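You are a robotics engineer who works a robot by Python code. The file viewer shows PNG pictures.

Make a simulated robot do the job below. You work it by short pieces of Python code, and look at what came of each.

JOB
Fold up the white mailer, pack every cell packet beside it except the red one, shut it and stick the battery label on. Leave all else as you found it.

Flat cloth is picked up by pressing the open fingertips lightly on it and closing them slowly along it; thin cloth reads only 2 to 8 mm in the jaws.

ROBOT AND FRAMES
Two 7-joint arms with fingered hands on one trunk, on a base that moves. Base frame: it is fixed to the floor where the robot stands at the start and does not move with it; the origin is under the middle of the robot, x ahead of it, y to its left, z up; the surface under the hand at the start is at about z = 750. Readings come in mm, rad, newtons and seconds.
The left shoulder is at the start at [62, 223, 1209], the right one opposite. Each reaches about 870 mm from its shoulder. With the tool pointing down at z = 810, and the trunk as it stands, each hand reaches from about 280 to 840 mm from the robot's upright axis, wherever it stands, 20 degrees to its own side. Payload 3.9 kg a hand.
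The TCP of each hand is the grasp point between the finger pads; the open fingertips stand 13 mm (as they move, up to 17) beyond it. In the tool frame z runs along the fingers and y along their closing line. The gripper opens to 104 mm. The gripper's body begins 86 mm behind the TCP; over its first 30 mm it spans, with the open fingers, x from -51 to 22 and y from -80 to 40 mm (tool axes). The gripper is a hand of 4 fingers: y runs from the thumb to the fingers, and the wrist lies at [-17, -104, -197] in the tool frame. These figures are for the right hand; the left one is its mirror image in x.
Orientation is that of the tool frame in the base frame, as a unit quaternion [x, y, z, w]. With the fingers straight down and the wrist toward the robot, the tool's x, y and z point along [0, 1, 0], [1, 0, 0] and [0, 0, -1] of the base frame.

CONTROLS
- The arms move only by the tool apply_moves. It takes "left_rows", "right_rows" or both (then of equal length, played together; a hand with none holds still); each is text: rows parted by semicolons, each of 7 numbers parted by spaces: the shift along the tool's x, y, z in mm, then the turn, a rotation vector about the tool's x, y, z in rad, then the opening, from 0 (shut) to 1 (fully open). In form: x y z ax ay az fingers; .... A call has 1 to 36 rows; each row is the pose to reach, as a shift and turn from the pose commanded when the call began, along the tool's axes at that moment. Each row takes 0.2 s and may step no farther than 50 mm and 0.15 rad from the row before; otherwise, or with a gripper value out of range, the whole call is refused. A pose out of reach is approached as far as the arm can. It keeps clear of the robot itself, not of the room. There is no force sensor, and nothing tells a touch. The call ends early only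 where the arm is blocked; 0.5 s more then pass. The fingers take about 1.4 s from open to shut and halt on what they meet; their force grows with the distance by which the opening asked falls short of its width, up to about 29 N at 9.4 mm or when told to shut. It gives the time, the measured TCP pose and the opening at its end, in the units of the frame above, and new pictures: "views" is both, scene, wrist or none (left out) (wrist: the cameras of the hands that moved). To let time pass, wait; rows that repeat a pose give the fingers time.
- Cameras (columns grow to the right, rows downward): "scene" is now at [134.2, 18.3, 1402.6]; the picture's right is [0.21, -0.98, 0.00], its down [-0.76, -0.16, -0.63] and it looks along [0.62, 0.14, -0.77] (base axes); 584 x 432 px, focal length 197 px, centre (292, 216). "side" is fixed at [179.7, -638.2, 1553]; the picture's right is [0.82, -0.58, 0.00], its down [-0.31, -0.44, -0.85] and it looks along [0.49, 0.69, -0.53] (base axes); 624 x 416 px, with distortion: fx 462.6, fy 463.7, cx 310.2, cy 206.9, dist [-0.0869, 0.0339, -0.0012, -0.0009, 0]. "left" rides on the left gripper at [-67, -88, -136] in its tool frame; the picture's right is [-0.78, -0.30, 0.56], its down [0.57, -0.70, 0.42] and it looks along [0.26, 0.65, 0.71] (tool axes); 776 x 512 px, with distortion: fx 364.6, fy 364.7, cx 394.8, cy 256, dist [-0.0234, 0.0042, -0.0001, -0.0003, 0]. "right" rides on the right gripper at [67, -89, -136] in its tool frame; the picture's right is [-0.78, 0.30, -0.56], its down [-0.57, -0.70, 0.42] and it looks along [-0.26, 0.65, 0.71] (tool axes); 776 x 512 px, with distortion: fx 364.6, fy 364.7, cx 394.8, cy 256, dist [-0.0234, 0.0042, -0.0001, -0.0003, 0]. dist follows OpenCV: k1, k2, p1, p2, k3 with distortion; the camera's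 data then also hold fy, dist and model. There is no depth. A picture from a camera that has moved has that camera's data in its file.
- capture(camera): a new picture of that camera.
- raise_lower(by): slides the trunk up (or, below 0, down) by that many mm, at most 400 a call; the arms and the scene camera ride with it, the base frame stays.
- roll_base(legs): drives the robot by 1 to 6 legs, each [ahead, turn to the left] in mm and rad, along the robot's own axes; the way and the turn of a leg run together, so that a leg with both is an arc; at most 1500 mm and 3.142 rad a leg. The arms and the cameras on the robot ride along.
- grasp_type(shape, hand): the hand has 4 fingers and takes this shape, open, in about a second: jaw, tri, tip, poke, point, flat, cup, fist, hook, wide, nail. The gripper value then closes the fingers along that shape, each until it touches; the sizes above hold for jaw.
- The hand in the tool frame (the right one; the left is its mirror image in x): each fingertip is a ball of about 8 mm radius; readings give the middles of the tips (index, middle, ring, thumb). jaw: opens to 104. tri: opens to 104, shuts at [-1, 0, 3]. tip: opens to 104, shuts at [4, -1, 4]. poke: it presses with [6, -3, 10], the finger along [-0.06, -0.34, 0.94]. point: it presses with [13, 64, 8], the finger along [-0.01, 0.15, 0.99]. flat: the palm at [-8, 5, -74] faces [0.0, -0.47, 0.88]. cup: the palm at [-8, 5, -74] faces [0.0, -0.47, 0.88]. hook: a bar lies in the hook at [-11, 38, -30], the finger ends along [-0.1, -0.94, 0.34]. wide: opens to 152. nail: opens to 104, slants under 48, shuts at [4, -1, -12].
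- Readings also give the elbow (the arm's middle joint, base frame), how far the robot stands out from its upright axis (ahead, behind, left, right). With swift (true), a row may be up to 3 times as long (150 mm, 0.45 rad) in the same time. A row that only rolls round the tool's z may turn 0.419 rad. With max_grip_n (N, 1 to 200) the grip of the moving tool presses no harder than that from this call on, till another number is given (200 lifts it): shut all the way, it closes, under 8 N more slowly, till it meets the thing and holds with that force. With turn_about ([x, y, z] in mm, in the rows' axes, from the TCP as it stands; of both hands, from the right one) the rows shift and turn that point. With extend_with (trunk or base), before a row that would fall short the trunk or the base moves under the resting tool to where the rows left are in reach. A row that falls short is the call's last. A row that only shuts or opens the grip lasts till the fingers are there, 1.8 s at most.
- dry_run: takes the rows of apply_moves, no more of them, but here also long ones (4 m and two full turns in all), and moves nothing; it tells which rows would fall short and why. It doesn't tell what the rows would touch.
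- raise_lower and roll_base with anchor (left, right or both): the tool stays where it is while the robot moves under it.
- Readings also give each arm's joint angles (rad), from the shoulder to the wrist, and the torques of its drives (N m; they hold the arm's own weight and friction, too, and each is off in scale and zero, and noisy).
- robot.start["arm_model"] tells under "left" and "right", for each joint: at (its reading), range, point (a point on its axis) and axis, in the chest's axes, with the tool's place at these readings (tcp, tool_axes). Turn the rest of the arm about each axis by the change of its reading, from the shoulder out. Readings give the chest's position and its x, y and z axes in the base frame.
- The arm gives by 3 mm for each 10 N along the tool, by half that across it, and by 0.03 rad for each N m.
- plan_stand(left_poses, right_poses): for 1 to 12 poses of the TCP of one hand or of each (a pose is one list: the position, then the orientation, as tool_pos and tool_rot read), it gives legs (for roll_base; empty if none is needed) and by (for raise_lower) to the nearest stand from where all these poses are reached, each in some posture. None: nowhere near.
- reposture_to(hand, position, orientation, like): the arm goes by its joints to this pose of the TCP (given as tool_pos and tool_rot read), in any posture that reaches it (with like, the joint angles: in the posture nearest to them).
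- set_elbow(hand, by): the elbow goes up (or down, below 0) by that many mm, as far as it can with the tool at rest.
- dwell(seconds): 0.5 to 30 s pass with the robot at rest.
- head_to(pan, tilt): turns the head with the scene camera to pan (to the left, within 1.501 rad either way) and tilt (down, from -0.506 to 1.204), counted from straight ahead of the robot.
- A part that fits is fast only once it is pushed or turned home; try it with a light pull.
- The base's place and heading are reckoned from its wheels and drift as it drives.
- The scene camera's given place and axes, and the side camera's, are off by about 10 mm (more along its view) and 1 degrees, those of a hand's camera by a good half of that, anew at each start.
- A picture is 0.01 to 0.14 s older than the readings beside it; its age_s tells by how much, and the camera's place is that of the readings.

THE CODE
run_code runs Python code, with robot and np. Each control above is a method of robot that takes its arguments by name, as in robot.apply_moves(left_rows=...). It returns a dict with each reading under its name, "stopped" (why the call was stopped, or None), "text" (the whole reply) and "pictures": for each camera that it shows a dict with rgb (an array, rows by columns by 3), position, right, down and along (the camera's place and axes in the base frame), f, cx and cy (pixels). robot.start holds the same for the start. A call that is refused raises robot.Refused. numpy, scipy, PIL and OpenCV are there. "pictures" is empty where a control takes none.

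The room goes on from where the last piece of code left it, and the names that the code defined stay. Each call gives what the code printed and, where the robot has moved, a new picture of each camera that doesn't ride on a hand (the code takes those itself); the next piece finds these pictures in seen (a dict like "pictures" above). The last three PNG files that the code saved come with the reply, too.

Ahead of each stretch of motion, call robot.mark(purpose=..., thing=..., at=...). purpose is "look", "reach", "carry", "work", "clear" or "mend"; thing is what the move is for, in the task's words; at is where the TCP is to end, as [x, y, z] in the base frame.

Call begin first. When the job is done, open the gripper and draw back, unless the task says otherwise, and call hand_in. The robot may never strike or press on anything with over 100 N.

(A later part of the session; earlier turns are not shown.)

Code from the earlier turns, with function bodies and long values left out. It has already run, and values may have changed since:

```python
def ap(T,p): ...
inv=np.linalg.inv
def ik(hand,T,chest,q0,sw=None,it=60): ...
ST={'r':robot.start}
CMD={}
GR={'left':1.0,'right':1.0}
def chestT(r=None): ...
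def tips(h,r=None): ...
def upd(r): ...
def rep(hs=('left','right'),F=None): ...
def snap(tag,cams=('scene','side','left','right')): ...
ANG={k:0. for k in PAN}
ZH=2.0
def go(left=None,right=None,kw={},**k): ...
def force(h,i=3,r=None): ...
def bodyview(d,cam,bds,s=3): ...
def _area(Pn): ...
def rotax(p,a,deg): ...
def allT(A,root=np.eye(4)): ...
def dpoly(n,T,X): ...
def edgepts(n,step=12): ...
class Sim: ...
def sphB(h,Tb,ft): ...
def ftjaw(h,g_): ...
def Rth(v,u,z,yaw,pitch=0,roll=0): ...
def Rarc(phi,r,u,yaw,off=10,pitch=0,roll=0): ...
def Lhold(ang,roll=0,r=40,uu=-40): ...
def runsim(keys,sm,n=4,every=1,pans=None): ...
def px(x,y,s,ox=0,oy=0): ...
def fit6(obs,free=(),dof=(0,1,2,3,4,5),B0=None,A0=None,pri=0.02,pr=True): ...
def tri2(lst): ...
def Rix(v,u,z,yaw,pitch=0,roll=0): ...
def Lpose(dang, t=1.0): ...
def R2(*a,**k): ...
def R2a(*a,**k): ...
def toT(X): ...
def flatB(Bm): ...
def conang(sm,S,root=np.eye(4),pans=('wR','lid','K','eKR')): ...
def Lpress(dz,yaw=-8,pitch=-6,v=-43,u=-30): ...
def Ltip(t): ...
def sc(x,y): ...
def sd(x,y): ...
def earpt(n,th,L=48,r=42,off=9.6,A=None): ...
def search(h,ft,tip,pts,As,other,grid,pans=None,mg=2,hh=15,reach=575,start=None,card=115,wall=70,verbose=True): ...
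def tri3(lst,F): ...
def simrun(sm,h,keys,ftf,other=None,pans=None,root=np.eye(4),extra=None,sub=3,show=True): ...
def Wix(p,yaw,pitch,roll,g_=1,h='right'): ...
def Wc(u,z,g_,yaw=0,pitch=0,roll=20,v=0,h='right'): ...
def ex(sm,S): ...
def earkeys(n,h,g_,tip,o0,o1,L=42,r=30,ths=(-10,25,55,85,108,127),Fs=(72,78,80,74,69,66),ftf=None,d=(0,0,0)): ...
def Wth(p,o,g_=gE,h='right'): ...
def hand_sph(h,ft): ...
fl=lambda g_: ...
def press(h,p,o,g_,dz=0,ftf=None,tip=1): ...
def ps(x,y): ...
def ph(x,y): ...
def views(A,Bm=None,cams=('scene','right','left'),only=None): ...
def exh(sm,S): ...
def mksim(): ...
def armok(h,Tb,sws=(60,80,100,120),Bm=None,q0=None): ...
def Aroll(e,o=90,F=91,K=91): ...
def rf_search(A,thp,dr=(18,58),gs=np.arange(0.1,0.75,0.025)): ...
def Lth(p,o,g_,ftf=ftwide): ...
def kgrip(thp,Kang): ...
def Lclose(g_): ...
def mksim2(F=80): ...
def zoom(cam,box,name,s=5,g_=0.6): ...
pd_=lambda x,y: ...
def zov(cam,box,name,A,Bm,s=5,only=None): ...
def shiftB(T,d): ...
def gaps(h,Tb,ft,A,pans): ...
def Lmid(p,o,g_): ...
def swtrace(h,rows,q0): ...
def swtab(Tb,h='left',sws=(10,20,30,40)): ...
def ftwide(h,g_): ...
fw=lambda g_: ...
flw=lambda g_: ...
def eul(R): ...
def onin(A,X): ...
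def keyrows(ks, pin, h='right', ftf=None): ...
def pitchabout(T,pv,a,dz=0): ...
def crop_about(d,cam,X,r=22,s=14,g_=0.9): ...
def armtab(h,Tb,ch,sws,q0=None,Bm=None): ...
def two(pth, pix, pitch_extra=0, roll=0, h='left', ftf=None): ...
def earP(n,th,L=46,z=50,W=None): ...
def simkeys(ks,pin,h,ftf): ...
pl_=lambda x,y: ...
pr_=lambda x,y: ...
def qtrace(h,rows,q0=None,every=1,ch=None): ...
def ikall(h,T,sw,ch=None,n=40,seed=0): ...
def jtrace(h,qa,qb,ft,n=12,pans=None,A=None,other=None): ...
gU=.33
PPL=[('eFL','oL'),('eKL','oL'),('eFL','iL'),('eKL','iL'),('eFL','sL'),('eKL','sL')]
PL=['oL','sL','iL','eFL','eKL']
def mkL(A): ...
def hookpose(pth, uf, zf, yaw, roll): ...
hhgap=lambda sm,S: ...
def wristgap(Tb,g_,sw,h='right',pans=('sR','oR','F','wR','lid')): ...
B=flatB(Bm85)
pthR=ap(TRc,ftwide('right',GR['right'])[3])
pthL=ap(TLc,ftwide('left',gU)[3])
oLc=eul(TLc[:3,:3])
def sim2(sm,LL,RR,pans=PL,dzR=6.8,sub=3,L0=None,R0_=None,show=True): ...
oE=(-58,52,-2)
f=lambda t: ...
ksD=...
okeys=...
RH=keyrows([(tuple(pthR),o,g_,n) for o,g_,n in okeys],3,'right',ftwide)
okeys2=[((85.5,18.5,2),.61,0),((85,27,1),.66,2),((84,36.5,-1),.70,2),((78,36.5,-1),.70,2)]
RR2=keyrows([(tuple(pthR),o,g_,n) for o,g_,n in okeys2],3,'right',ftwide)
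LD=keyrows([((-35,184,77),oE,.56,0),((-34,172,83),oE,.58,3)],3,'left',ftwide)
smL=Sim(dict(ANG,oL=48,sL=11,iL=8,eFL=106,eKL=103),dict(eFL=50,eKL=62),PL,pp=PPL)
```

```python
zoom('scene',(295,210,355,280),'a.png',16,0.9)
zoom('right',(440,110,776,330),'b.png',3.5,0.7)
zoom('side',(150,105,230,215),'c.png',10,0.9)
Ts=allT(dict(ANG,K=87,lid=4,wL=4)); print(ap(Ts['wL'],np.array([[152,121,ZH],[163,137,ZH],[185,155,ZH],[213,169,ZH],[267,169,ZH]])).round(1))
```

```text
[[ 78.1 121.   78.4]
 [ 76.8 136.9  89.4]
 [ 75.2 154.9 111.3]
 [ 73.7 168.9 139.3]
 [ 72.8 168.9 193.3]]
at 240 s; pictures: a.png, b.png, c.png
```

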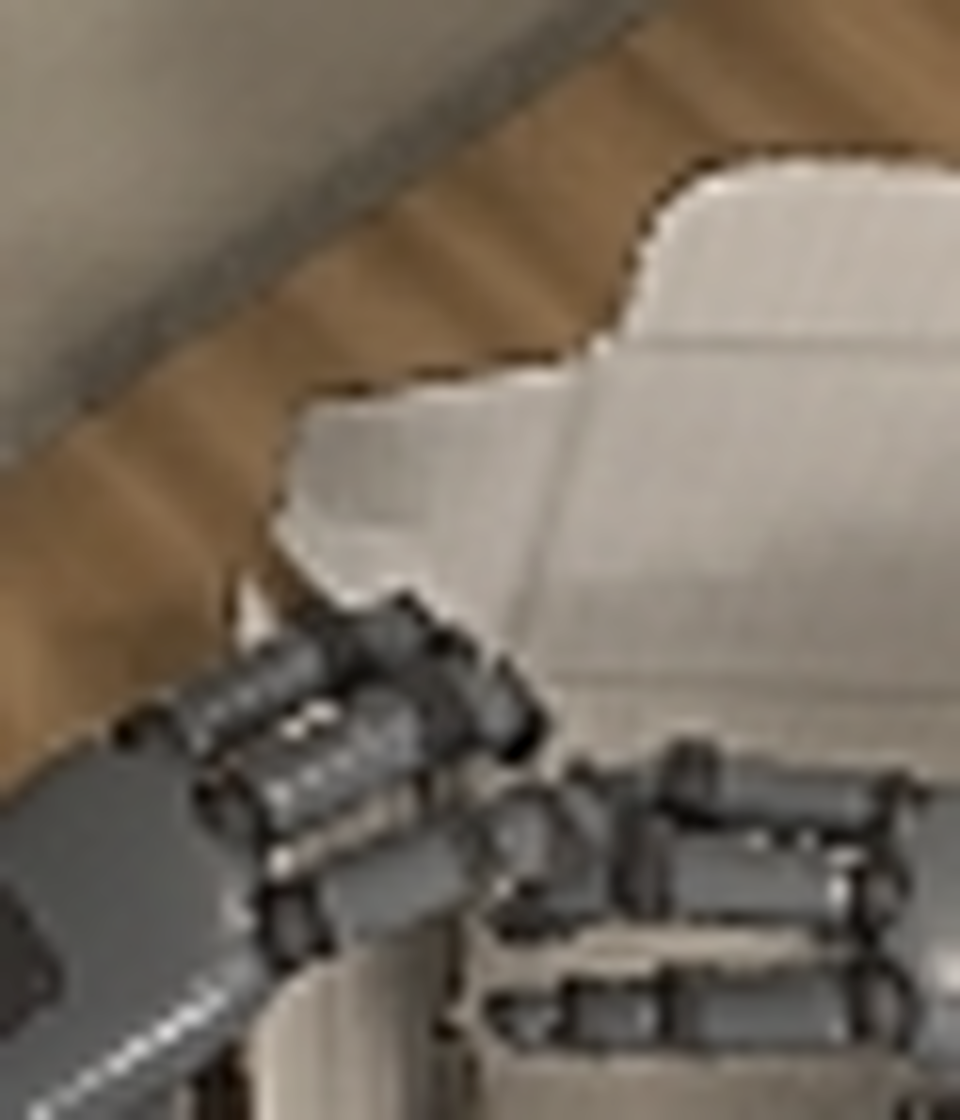

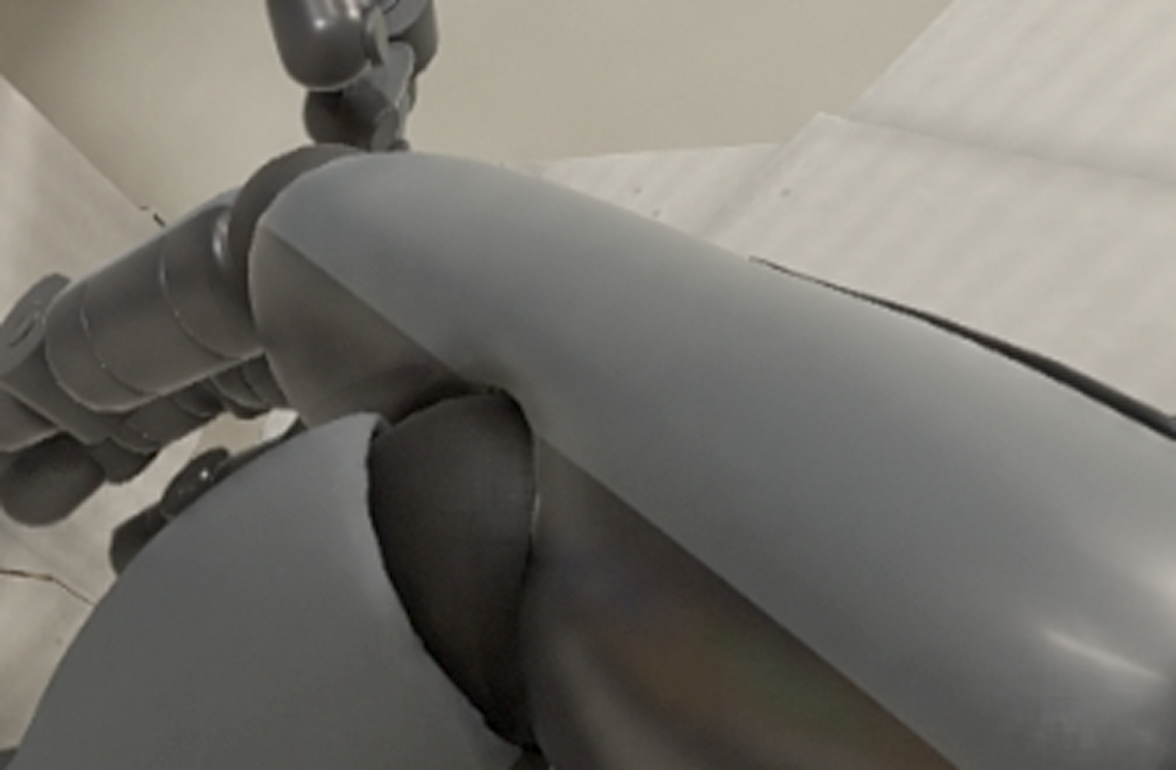

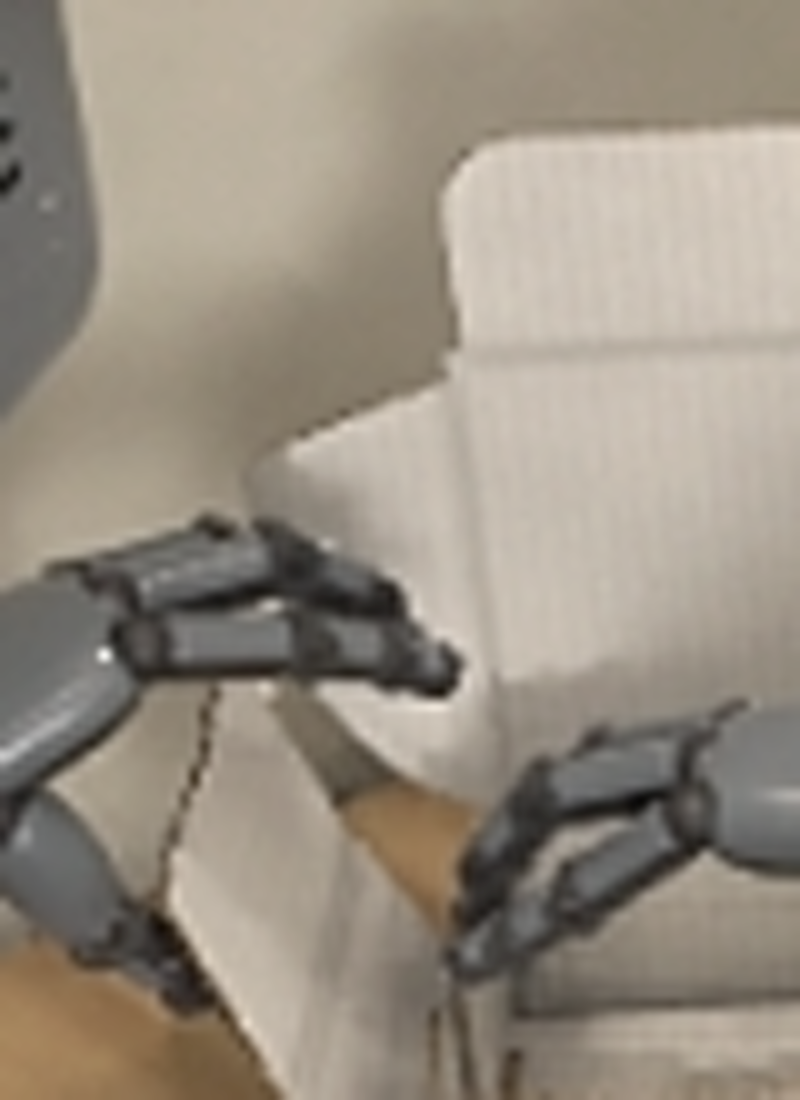

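```python
okeys3=[((78,36.5,-1),.70,0),((79,35,-1),.58,1),((81,32,-2),.45,1),((84,28.5,-3),.32,1),((86,26,-3),.2,1),((86,25,-3),.12,1)]
RR3=keyrows([(tuple(pthR),o,g_,n) for o,g_,n in okeys3],3,'right',ftwide)
ksD2=[((-34,172,83),oE,.58,0),((-34,168,84),oE,.58,1),((-33,155,86),oE,.6,1),((-31,137,87),(-60,51,-2),.6,2),((-30,124,91),(-61,50,-2),.58,2),((-30,114,96),(-62,49,-2),.52,1),((-30,106,95),(-63,48,-2),.46,1)]
LD2=keyrows(ksD2,3,'left',ftwide)
sim2(smL,LD2,RR3); qtrace('left',LD2,every=3)
robot.mark(purpose='work',thing='left side wall of the white mailer: stand it up and roll it over',at=list(map(float,LD2[-1][0][:3,3])))
go(LD2,RR3,ftl=flw,ftr=fw,box=False,every=0,lim=(50,45,12))
P=snap('c89'); views(smL.A,B,['scene','left','right'])
```

```text
0 Lth [-34. 168.  84.] Lmid [ 13. 119. 166.] Rmid [ 2. 98. 66.] end [168. 139.] hh46 gR36 gLf34 oL=60 sL=11 iL=8 eFL=87 eKL=87 | iL<39@(-34,212,-10) 0.6N
1 Lth [-33. 155.  86.] Lmid [ 15. 104. 170.] Rmid [-3. 85. 52.] end [149. 145.] hh54 gR37 gLf29 oL=69 sL=10 iL=7 eFL=88 eKL=88 | iL<39@(-33,207,-10) 0.7N
2 Lth [-32. 146.  87.] Lmid [ 16.  94. 170.] Rmid [-9. 70. 38.] end [136. 147.] hh57 gR44 gLf26 oL=76 sL=9 iL=6 eFL=88 eKL=88 | iL<39@(-32,205,-10) 0.7N
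3 Lth [-31. 137.  87.] Lmid [ 16.  83. 170.] Rmid [-11.  55.  29.] end [122. 148.] hh55 gR53 gLf22 oL=82 sL=9 iL=5 eFL=89 eKL=89 | iL<39@(-31,203,-10) 0.7N
4 Lth [-31. 130.  89.] Lmid [ 16.  77. 170.] Rmid [-12.  44.  23.] end [110. 148.] hh55 gR57 gLf18 oL=86 sL=10 iL=5 eFL=89 eKL=89 | iL<39@(-31,204,-9) 0.8N
5 Lth [-30. 124.  91.] Lmid [ 16.  70. 170.] Rmid [-12.  44.  23.] end [ 97. 146.] hh51 gR53 gLf17 oL=90 sL=11 iL=6 eFL=90 eKL=90 | iL<39@(-30,205,-9) 0.8N
6 Lth [-30. 114.  96.] Lmid [ 12.  63. 167.] Rmid [-12.  44.  23.] end [ 71. 133.] hh45 gR41 gLf23 oL=90 sL=23 iL=16 eFL=90 eKL=90 | iL<39@(-30,210,-9) 1.3N
7 Lth [-30. 106.  95.] Lmid [  9.  59. 158.] Rmid [-12.  44.  23.] end [ 55. 116.] hh36 gR17 gLf32 oL=90 sL=35 iL=23 eFL=90 eKL=90 | iL<39@(-30,212,-9) 1.5N
2 e0 sw17 card379 wall123 elbw134 [-0.17, 0.32, -0.56, 1.76, 2.06, -0.3, -1.86]
5 e0 sw23 card369 wall108 elbw108 [-0.07, 0.37, -0.67, 1.75, 2.03, -0.21, -1.77]
7 e0 sw30 card361 wall81 elbw81 [0.04, 0.42, -0.78, 1.74, 2.03, -0.12, -1.68]
DRY 8 ['every row is in reach']
left wide w 82.8 tcp [-17.1  85.1 125.6] err [-0.8  3.4 -3.9] 0.018 sw 33 clr 364 69 q [0.056, 0.456, -0.806, 1.749, 2.054, -0.086, -1.681]
   tips [[-11.1, 51.3, 154.7], [9.6, 59.5, 156.7], [29.0, 72.5, 158.9], [-29.7, 113.2, 88.4]]
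right wide w 17.5 tcp [-22.   25.4  17. ] err [ 2.6 -0.7  3.8] 0.007 sw 105 clr 96 351 q [0.707, 0.723, -1.724, 0.848, -0.054, 1.047, 0.578]
   tips [[-29.2, 38.6, 19.1], [-9.9, 39.4, 20.5], [9.8, 39.8, 26.2], [-22.0, 16.4, 13.0]]
at 242 s; pictures: scene, side, a.png, b.png, c.png
```

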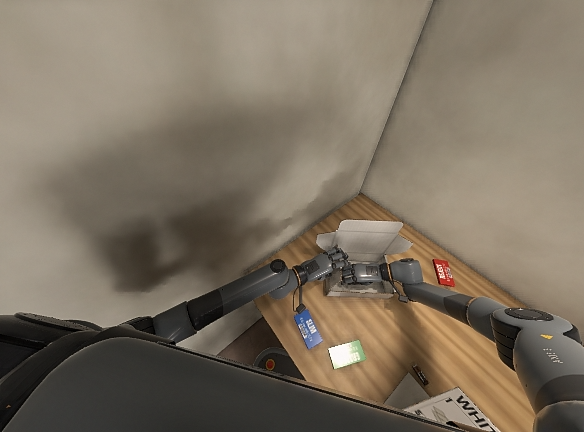

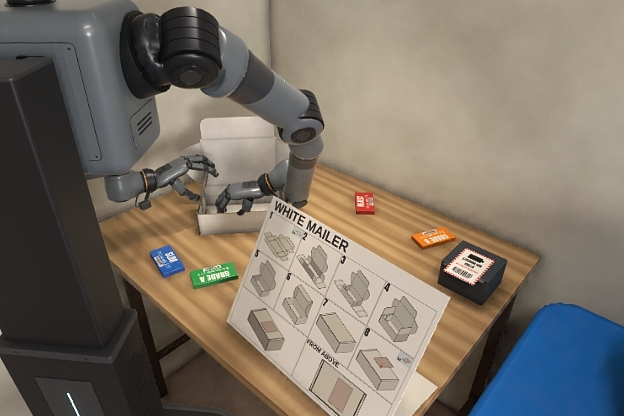

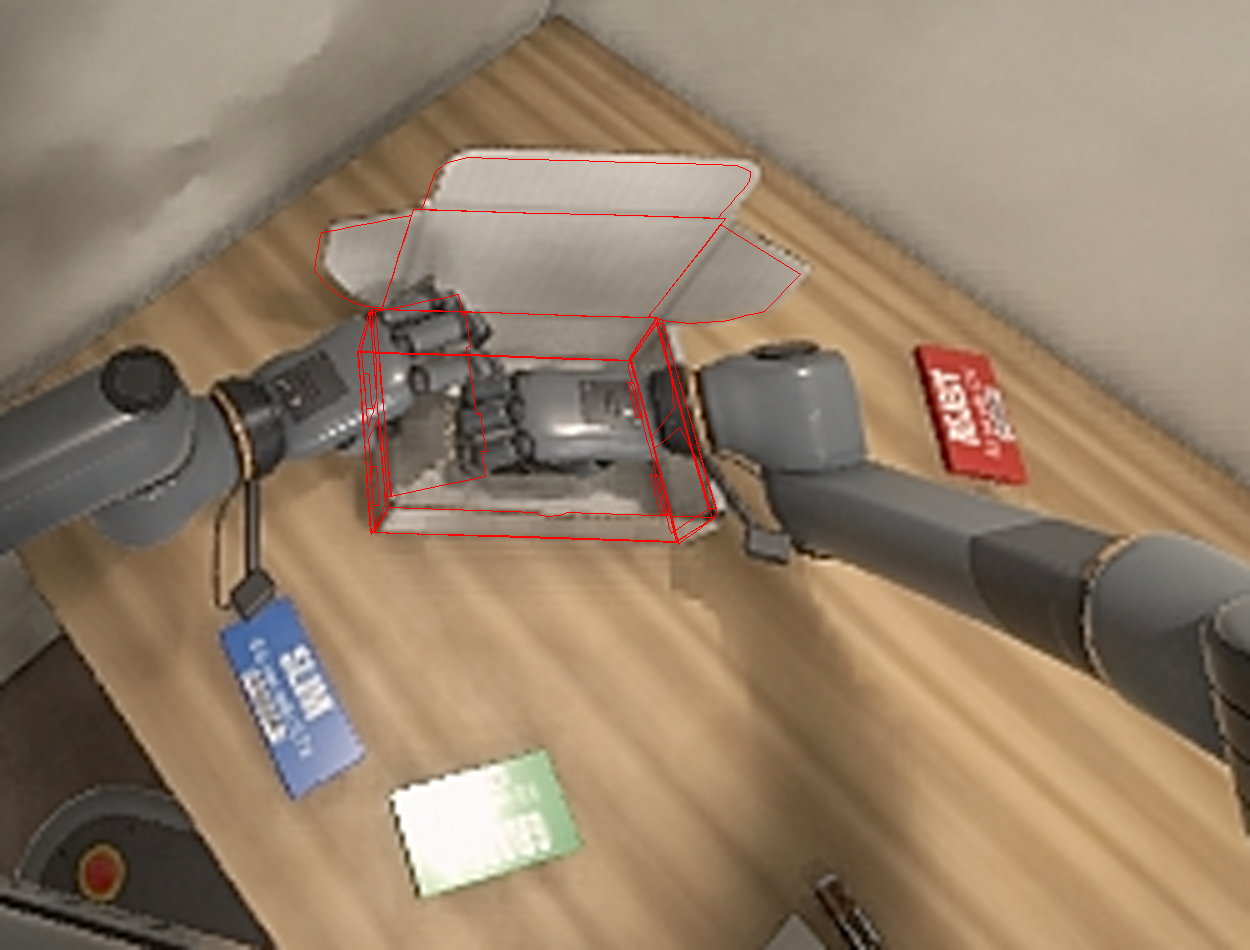

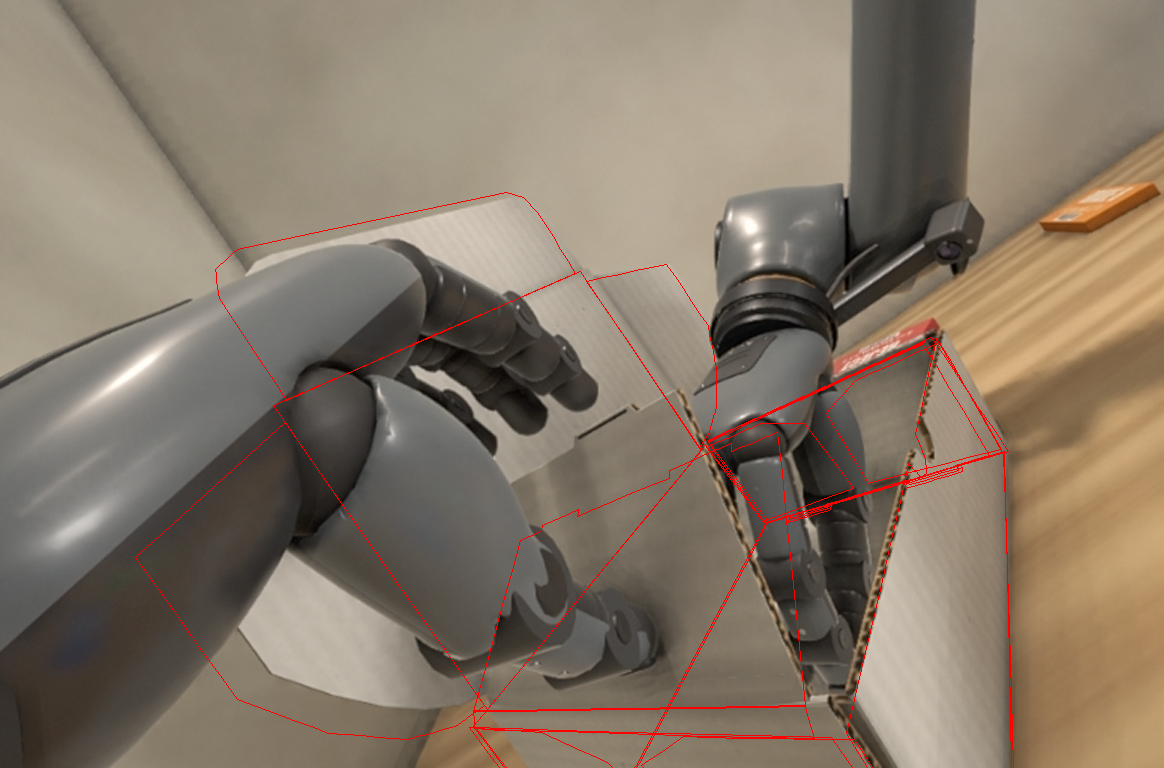

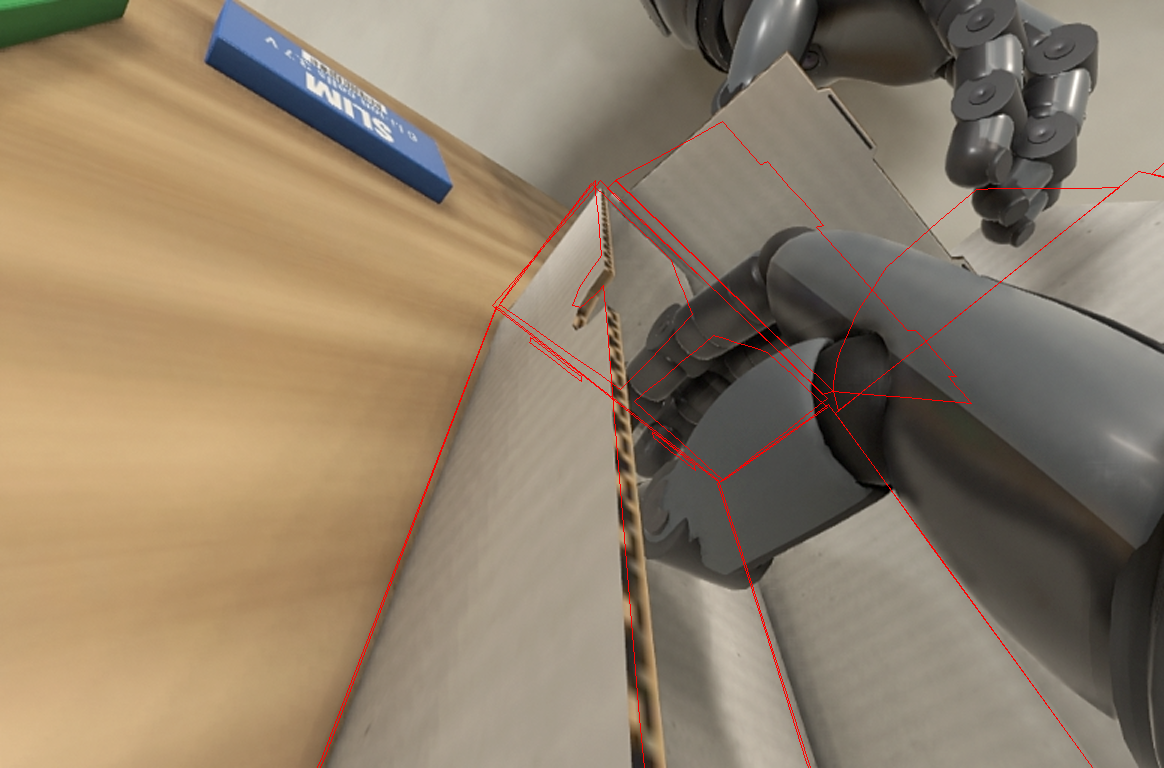

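```python
obs=[(P,'left','iL',(-70,265.5),ph(680,391)),(P,'left','iL',(-73,196),ph(808,698)),(P,'left','F',(-146,116),ph(850,690)),(P,'left','F',(-146,-116),ph(940,332)),(P,'left','floor',(-76,-118),ph(1008,450)),(P,'left','iL',(-53,268.5),ph(632,405)),
 (P,'right','iL',(-70,265.5),ph(789,54)),(P,'right','iL',(-73,196),ph(632,191)),(P,'right','F',(-146,116),ph(603,191)),(P,'right','floor',(-76,118),ph(500,311)),(P,'right','iL',(53,268.5),ph(966,258)),
 (P,'scene','floor',(-76,118),ps(378,531)),(P,'scene','floor',(-76,-118),ps(688,540))]
Bm89,A89=fit6(obs,free=('oL','sL','iL','F'),dof=(0,1,5),A0=dict(smL.A,sL=20,iL=15))
rep(F=Bm89); print(ST['r']['left_fingertips'],ftwide('left',.46).round(1).tolist()); print(force('left'),force('right'))
def oninL(A,X):
    L=dpoly('iL',allT(A)['iL'],np.atleast_2d(X))[1]; return np.c_[L[:,0],L[:,1]-196,-(L[:,2]-ZH)].round(1).tolist()
print(oninL(A89,ap(inv(Bm89),tips('left'))))
views(A89,Bm89,['scene','left','right'])
```

```text
pose [  0.5 -10.6   0.    0.    0.    0.1] {'oL': 84.9, 'sL': 25.9, 'iL': 1.2, 'F': 88.3} res [ -4.4   1.7  -2.2  -4.   -0.5   2.   -3.8   1.1  -2.9  -5.4  -5.6   2.6 -12.9  -8.6  -9.6  -7.4  -3.7  -1.9  -5.9   3.1   7.   19.2   1.2   0.4   0.8   0.4]
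left wide w 82.8 tcp [-17.4  95.7 125.6] err [-0.8  3.4 -3.9] 0.018 sw 33 clr 364 69 q [0.056, 0.456, -0.806, 1.749, 2.054, -0.086, -1.681]
   tips [[-11.5, 61.9, 154.7], [9.3, 70.1, 156.7], [28.7, 83.0, 158.9], [-30.0, 123.9, 88.4]]
right wide w 17.5 tcp [-22.5  36.1  17. ] err [ 2.6 -0.7  3.8] 0.007 sw 105 clr 96 351 q [0.707, 0.723, -1.724, 0.848, -0.054, 1.047, 0.578]
   tips [[-29.6, 49.3, 19.1], [-10.3, 50.1, 20.5], [9.4, 50.4, 26.2], [-22.5, 27.1, 13.0]]
[[-10.9, 43.4, 4.4], [11.2, 46.8, 4.1], [34.3, 47.1, 0.0], [2.7, -48.2, 2.8]] [[-10.4, 42.3, 4.0], [11.0, 43.0, 4.0], [33.4, 43.0, 0.0], [-0.0, -44.3, 2.3]]
[-3.  -1.5  0.6] [ 3.2 -0.2 -0.2]
[[-11.5, 92.4, -27.8], [9.3, 91.2, -19.4], [28.7, 88.5, -6.6], [-30.0, 7.8, 4.9]]
at 242 s; pictures: a.png, b.png, c.png
```

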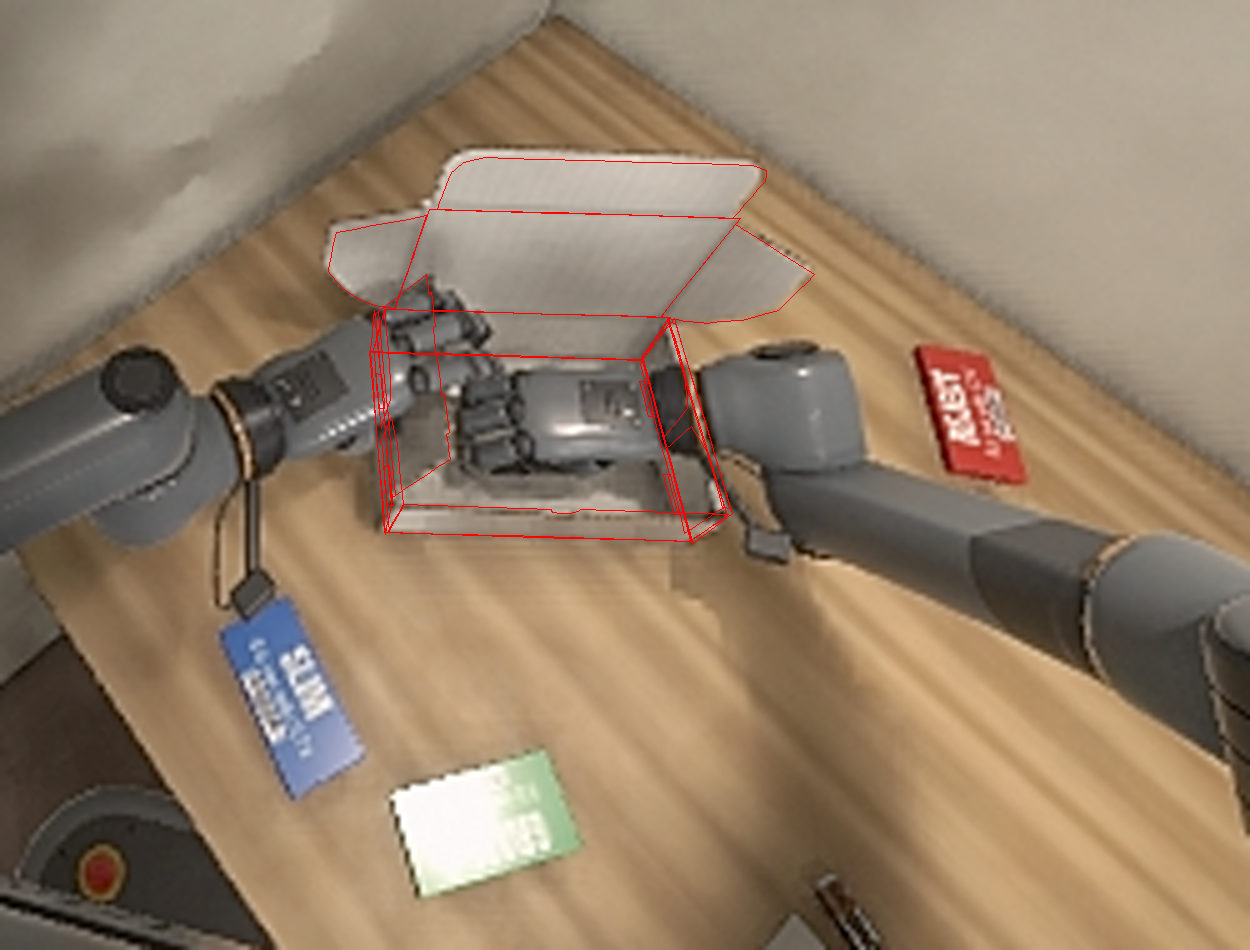

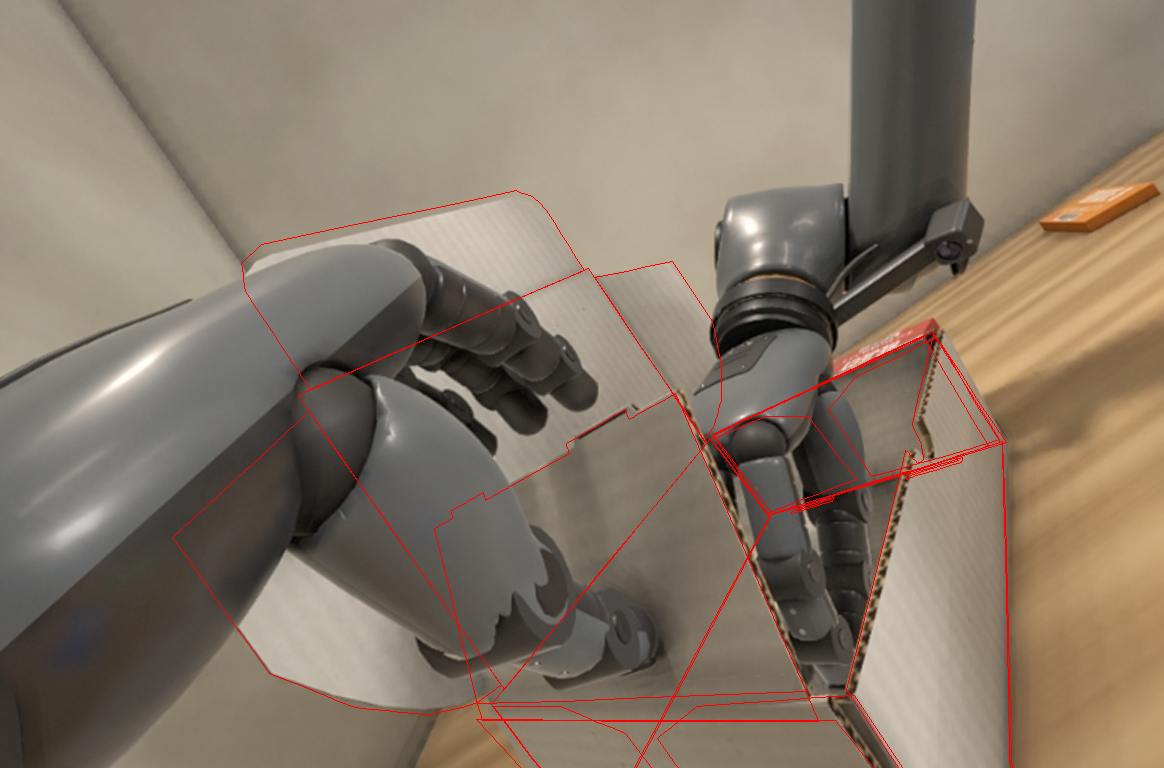

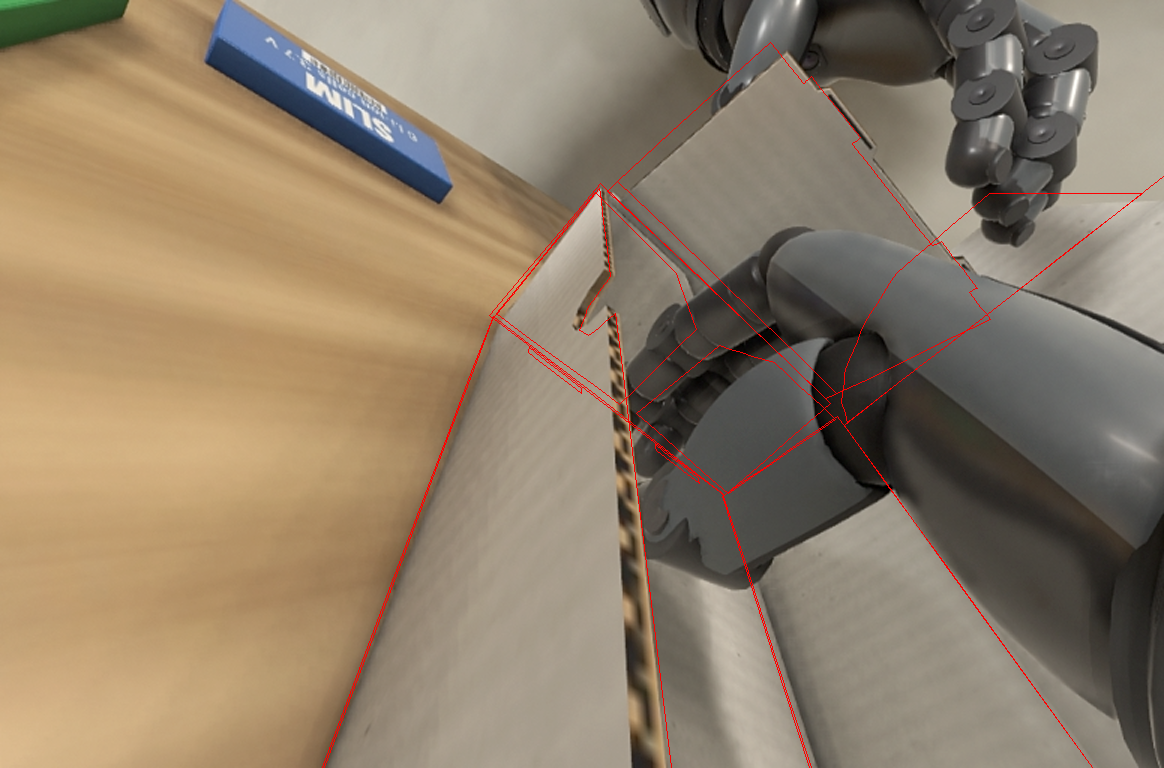

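```python
zoom('left',(300,230,700,512),'a.png',3,0.7)
obs2=[o for o in obs if o[1]!='right']
Bm89,A89=fit6(obs2,free=('sL','iL','F'),dof=(0,1,5),A0=dict(smL.A,oL=90,sL=15,iL=10),pri=0.05)
print(oninL(A89,ap(inv(Bm89),tips('left')))); rep(['left'],F=Bm89)
obs3=[o for o in obs if o[1]=='right']
BmR,AR=fit6(obs3,free=('sL','iL','F'),dof=(0,1,2,5),A0=dict(smL.A,oL=90,sL=15,iL=10),pri=0.05)
zov('left',(300,230,700,512),'b.png',A89,Bm89,3)
```

```text
pose [ -0.7 -10.5   0.    0.    0.   -0.2] {'sL': -36.6, 'iL': 60.1, 'F': 88.3} res [ 0.8  1.7  0.2 -3.1  0.7  3.3 -1.4  0.2 -0.3 -5.9 -0.4  2.4  1.1  0.5  0.8  1. ]
[[-10.6, 93.4, -24.8], [10.0, 91.9, -16.4], [29.4, 88.8, -3.4], [-29.5, 8.0, 5.7]]
left wide w 82.8 tcp [-16.8  95.5 125.6] err [-0.9  3.4 -3.9] 0.018 sw 33 clr 364 69 q [0.056, 0.456, -0.806, 1.749, 2.054, -0.086, -1.681]
   tips [[-10.6, 61.8, 154.7], [10.0, 70.1, 156.7], [29.4, 83.1, 158.9], [-29.5, 123.7, 88.4]]
pose [20.3  3.8  1.8  0.   0.   7.4] {'sL': 26.0, 'iL': -13.8, 'F': 85.8} res [-0.2 -4.7 -0.1 -2.2  1.5 -1.9  3.1  4.2 -4.4  6.5]
at 242 s; pictures: a.png, b.png
```

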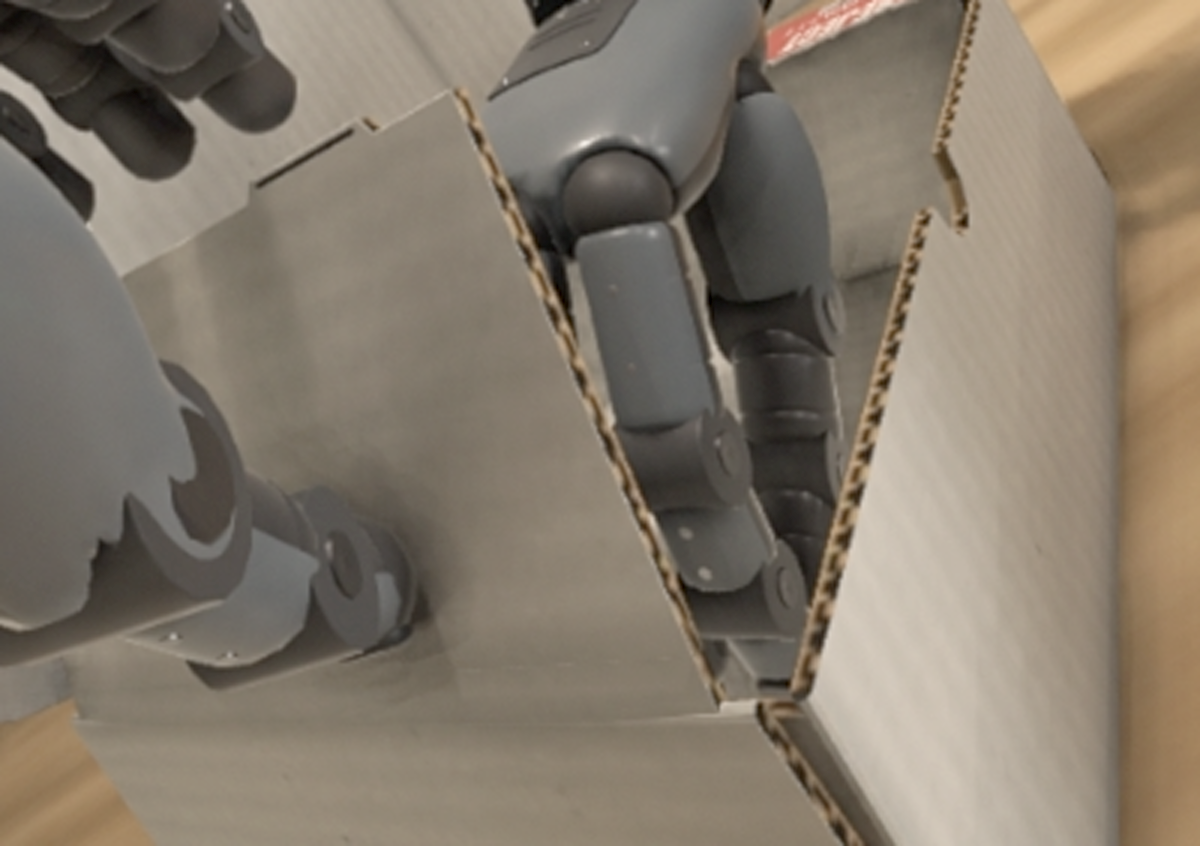

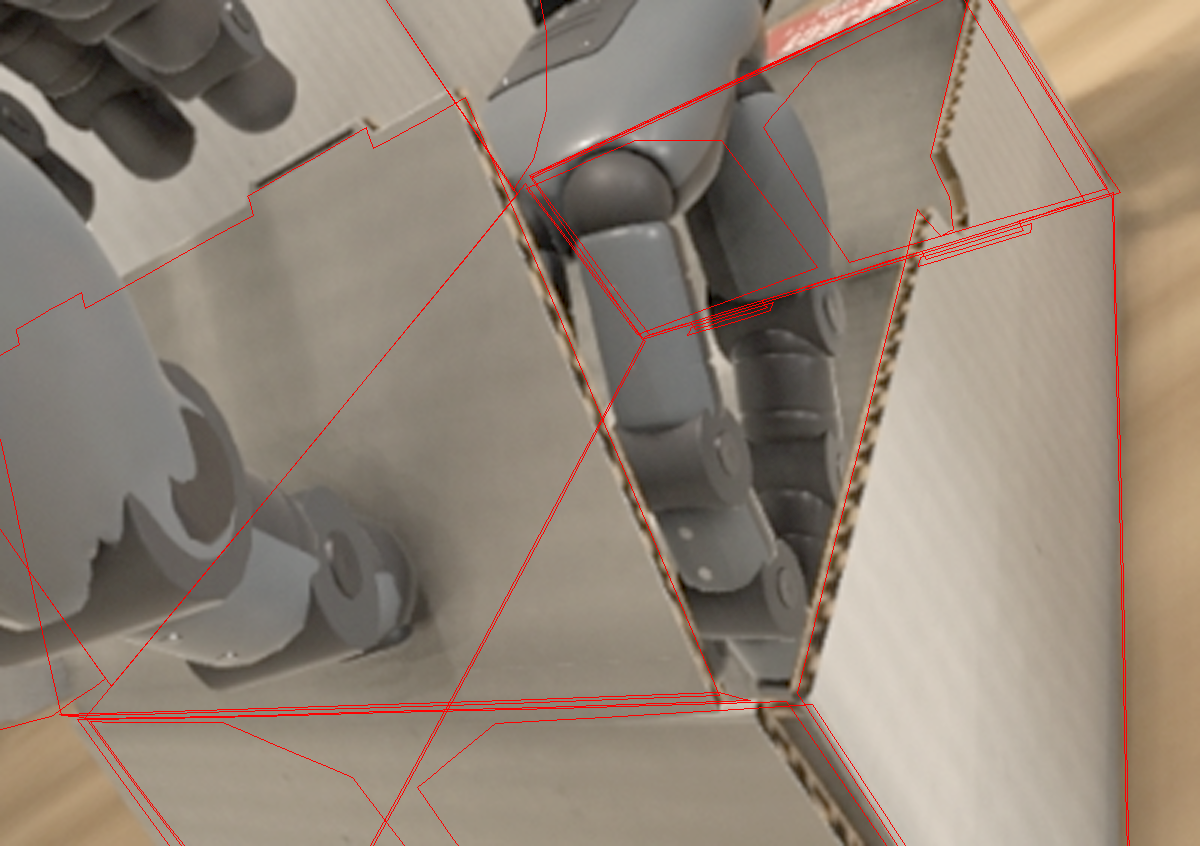

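```python
pz=lambda x,y:px(x,y,3,900,690)
obs2=[(P,'left','iL',(-70,265.5),pz(458,92)),(P,'left','oL',(-73,190),pz(722,704)),(P,'left','oL',(-77,190),pz(764,704)),(P,'left','oL',(77,190),pz(78,716)),(P,'left','F',(-146,116),pz(802,690)),(P,'left','F',(-146,-116),ph(940,332)),(P,'left','floor',(-76,-118),pz(1113,190)),
 (P,'scene','floor',(-76,118),ps(378,531)),(P,'scene','floor',(-76,-118),ps(688,540))]
Bm89,A89=fit6(obs2,free=('sL','F','oL'),dof=(0,1,2,5),A0=dict(smL.A,oL=90,sL=15,iL=10),pri=0.05)
print(oninL(A89,ap(inv(Bm89),tips('left')))); rep(['left'],F=Bm89)
Bm89,A89=fit6(obs2,free=('sL','F'),dof=(0,1,5),A0=dict(smL.A,oL=90,sL=15,iL=10),pri=0.05)
print(oninL(A89,ap(inv(Bm89),tips('left')))); rep(['left'],F=Bm89)
zov('left',(300,230,700,512),'b.png',A89,Bm89,3)
```

```text
pose [  2.  -13.8  -1.    0.    0.   -0.8] {'sL': 13.6, 'F': 86.3, 'oL': 88.9} res [-0.1 -0.8  1.7  0.4 -1.4  0.2  0.1 -0.3 -0.3  0.   0.6 -0.1 -0.7  1.1  1.6 -0.4  1.2  0.6]
[[-14.0, 90.4, -20.1], [6.6, 89.0, -11.5], [25.8, 86.1, 1.6], [-33.4, 5.6, 11.5]]
left wide w 82.8 tcp [-20.4  98.6 126.6] err [-0.9  3.4 -3.9] 0.018 sw 33 clr 364 69 q [0.056, 0.456, -0.806, 1.749, 2.054, -0.086, -1.681]
   tips [[-14.0, 64.9, 155.7], [6.6, 73.4, 157.7], [25.8, 86.7, 160.0], [-33.4, 126.6, 89.4]]
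pose [  1.4 -11.7   0.    0.    0.   -0.7] {'sL': 12.8, 'F': 86.1} res [-0.4 -3.2  1.5 -0.6 -1.5 -0.9 -1.2 -0.6 -0.5  2.5  0.6 -0.7 -0.8  1.1  1.2 -0.3  0.8  0.6]
[[-13.3, 89.8, -20.6], [7.3, 88.4, -12.1], [26.5, 85.4, 1.0], [-32.7, 4.8, 10.6]]
left wide w 82.8 tcp [-19.7  96.5 125.6] err [-0.9  3.4 -3.9] 0.018 sw 33 clr 364 69 q [0.056, 0.456, -0.806, 1.749, 2.054, -0.086, -1.681]
   tips [[-13.3, 62.8, 154.7], [7.3, 71.3, 156.7], [26.5, 84.5, 158.9], [-32.7, 124.6, 88.4]]
at 242 s; pictures: b.png
```

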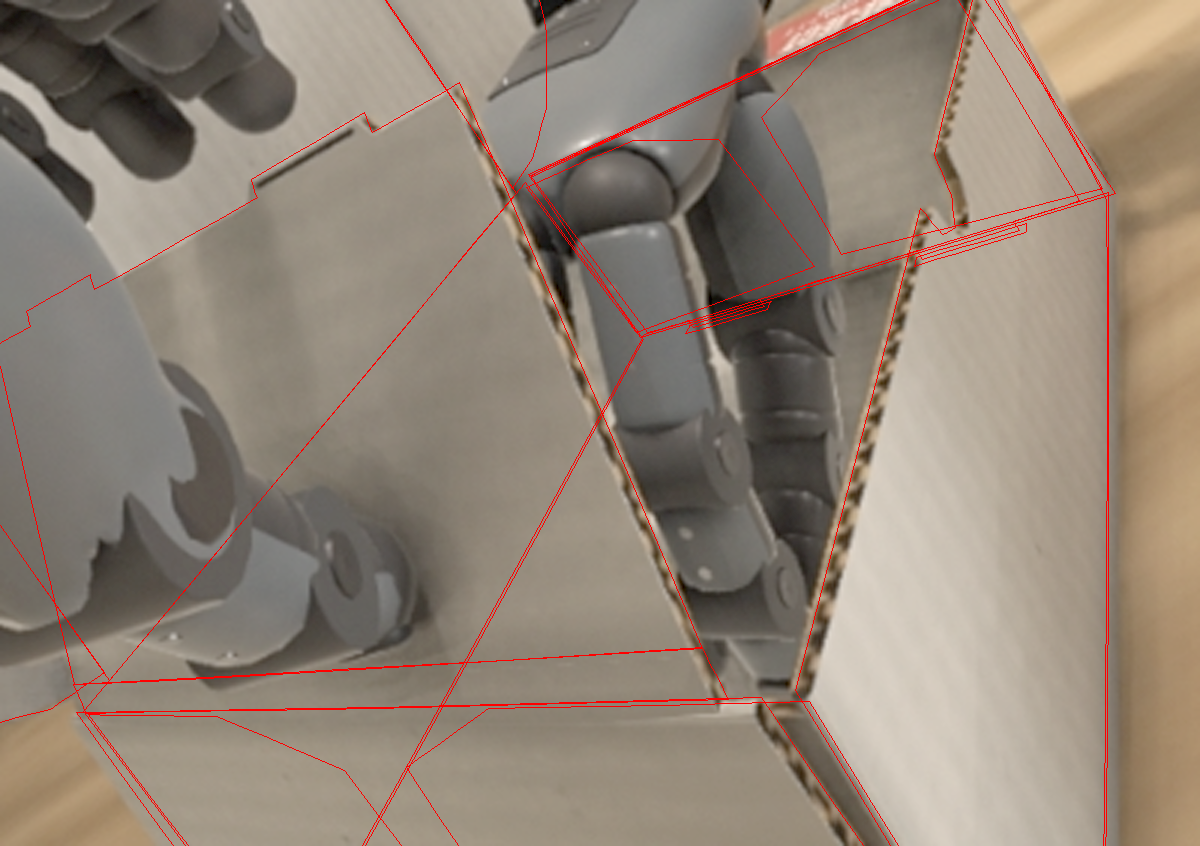

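```python
B=flatB(Bm89); ANG.update(F=86.5,oL=90,sL=13,iL=10,eFL=90,eKL=90,K=86.5,lid=3)
TLc=inv(B)@CMD['left']; pthL=ap(TLc,ftwide('left',GR['left'])[3]); oLc=eul(TLc[:3,:3]); print(pthL,oLc)
ksE=[(tuple(pthL),oLc,.46,0),((-33,127,97),(-63,47,-2),.48,1),((-33,122,105),(-64,45,-2),.5,1),((-33,113,103),(-66,43,-2),.48,1),((-33,106,100),(-68,41,-3),.45,1)]
ksF=[ksE[-1],((-33,100,95),(-70,36,-3),.38,1),((-33,96,91),(-74,27,-4),.28,2),((-33,93.5,88.5),(-78,16,-5),.2,2),((-33,93.5,88),(-78,20,-5),.03,4)]
LE=keyrows(ksE,3,'left',ftwide); LF=keyrows(ksF,3,'left',ftwide)
pm=ap(inv(B)@LF[-1][0],ftwide('left',.03)[1]); print(pm)
ksG=[(pm,(-78,20,-5),.03,0),(pm+[0,-.5,-6.5],(-76,8,-6),.07,2),(pm+[0,-.5,-11.5],(-77,-8,-7),.2,3),(pm+[0,-.5,-13.5],(-79,-6,-7),.36,3),(pm+[0,0,-14.5],(-81,10,-6),.45,3),(pm+[0,.5,-16],(-83,21,-5),.42,2),
 ((-19,72,68),(-86,16,-4),0.32,2),((-18,75.5,53.5),(-88,10,-3),0.24,2),((-17,84,41.5),(-90,5,-2),0.175,2),((-17,93,35.5),(-90,2,-1),0.115,2)]
LG=keyrows(ksG,1,'left',ftwide)
for s0 in (33,12):
    q5,_=ik('left',CMD['left'],chestT(),ST['r']['left_joint angles'],s0); print('from',s0,q5.round(2)); qtrace('left',LE+LF+LG,q0=q5,every=3)
```

```text
[-32.9 117.3  95. ] (np.float64(-62.3), np.float64(48.0), np.float64(-2.0))
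[-17.4  75.7  93.4]
from 33 [ 0.1  0.5 -0.8  1.7  2.2 -0.1 -1.9]
2 e0 sw54 card364 wall0 elbw0 [0.33, 0.6, -1.03, 1.76, 2.36, 0.06, -1.73]
5 e0 sw82 card364 wall-50 elbw-50 [0.78, 0.63, -1.42, 1.67, 2.67, 0.17, -1.64]
8 e0 sw119 card360 wall-35 elbw-35 [1.31, 0.46, -1.91, 1.57, 2.86, 0.2, -1.28]
11 e0 sw112 card370 wall-50 elbw-50 [1.21, 0.54, -1.83, 1.61, 2.76, 0.19, -1.31]
14 e0 sw138 card337 wall1 elbw1 [1.53, 0.32, -2.14, 1.58, 2.86, 0.25, -0.95]
17 e0 sw162 card306 wall85 elbw85 [1.79, 0.04, -2.35, 1.48, 2.86, 0.04, -0.54]
20 e0 sw158 card319 wall62 elbw62 [1.75, 0.12, -2.33, 1.54, 2.81, 0.07, -0.6]
23 e0 sw135 card358 wall-24 elbw-24 [1.45, 0.41, -2.16, 1.65, 2.49, 0.25, -0.77]
26 e0 sw116 card373 wall-51 elbw-51 [1.18, 0.54, -1.95, 1.62, 2.11, 0.2, -0.76]
29 e0 sw130 card351 wall-17 elbw-17 [1.35, 0.38, -2.1, 1.52, 2.31, 0.15, -0.77]
32 e0 sw141 card338 wall13 elbw13 [1.46, 0.25, -2.22, 1.47, 2.42, 0.13, -0.75]
33 e0 sw144 card333 wall23 elbw23 [1.49, 0.21, -2.26, 1.46, 2.46, 0.14, -0.74]
from 12 [-0.1  0.2 -0.6  1.8  1.6 -0.3 -1.4]
2 e0 sw14 card360 wall133 elbw135 [-0.08, 0.26, -0.71, 1.78, 1.15, -0.31, -0.99]
5 e0 sw9 card345 wall124 elbw146 [-0.02, 0.15, -0.69, 1.7, 0.87, -0.55, -0.77]
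8 e0 sw10 card331 wall121 elbw136 [0.11, 0.1, -0.71, 1.63, 0.68, -0.85, -0.57]
11 e0 sw11 card343 wall113 elbw134 [0.08, 0.14, -0.7, 1.65, 0.75, -0.8, -0.64]
14 e0 sw9 card322 wall124 elbw138 [0.12, 0.09, -0.73, 1.62, 0.56, -0.96, -0.45]
17 e0 sw11 card304 wall129 elbw129 [0.27, 0.04, -0.77, 1.52, 0.48, -1.23, -0.31]
20 e0 sw12 card317 wall123 elbw123 [0.24, 0.08, -0.75, 1.57, 0.52, -1.22, -0.38]
23 e0 sw13 card355 wall97 elbw124 [0.1, 0.16, -0.69, 1.65, 0.72, -0.96, -0.63]
26 e0 sw16 card376 wall88 elbw117 [0.1, 0.19, -0.67, 1.59, 0.95, -0.84, -0.86]
29 e0 sw17 card352 wall99 elbw112 [0.19, 0.15, -0.73, 1.51, 0.82, -0.92, -0.78]
32 e0 sw18 card338 wall106 elbw109 [0.24, 0.14, -0.77, 1.46, 0.73, -0.97, -0.73]
33 e0 sw18 card333 wall109 elbw109 [0.24, 0.14, -0.78, 1.46, 0.7, -0.98, -0.71]
at 242 s; pictures: none, as the robot has not moved
```

```python
robot.mark(purpose='work',thing='left inner wall of the white mailer: roll it over the ears',at=list(map(float,LE[-1][0][:3,3])))
upd(robot.set_elbow(hand='left',by=-60)); rep(['left'])
qtrace('left',LE+LF+LG,every=3)
P=snap('c90'); views(ANG,B,['scene','left'])
```

```text
left wide w 72.9 tcp [-18.3  94.  130.8] err [0.5 0.8 1.3] 0.001 sw 6 clr 361 148 q [-0.164, 0.183, -0.59, 1.752, 1.515, -0.351, -1.44]
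   tips [[-12.5, 61.6, 159.8], [7.4, 71.9, 159.1], [25.5, 84.0, 161.9], [-34.2, 120.9, 93.3]]
2 e0 sw8 card364 wall135 elbw157 [-0.12, 0.18, -0.65, 1.77, 1.16, -0.39, -1.08]
5 e0 sw5 card348 wall125 elbw162 [-0.04, 0.1, -0.65, 1.69, 0.86, -0.6, -0.82]
8 e0 sw6 card332 wall121 elbw150 [0.09, 0.06, -0.67, 1.61, 0.66, -0.88, -0.62]
11 e0 sw7 card344 wall113 elbw148 [0.05, 0.09, -0.66, 1.64, 0.74, -0.84, -0.69]
14 e0 sw5 card322 wall124 elbw152 [0.1, 0.04, -0.69, 1.61, 0.54, -0.99, -0.49]
17 e0 sw8 card304 wall137 elbw141 [0.25, -0.01, -0.73, 1.5, 0.45, -1.25, -0.35]
20 e0 sw9 card317 wall125 elbw137 [0.22, 0.03, -0.71, 1.55, 0.49, -1.24, -0.42]
23 e0 sw9 card356 wall97 elbw139 [0.08, 0.11, -0.64, 1.64, 0.7, -1.0, -0.67]
26 e0 sw12 card377 wall88 elbw131 [0.08, 0.14, -0.62, 1.58, 0.92, -0.89, -0.9]
29 e0 sw13 card352 wall99 elbw125 [0.17, 0.11, -0.68, 1.5, 0.79, -0.96, -0.82]
32 e0 sw14 card338 wall106 elbw121 [0.21, 0.1, -0.73, 1.45, 0.7, -1.0, -0.77]
33 e0 sw14 card334 wall109 elbw122 [0.22, 0.1, -0.74, 1.44, 0.67, -1.01, -0.75]
at 244 s; pictures: scene, side, a.png, b.png
```

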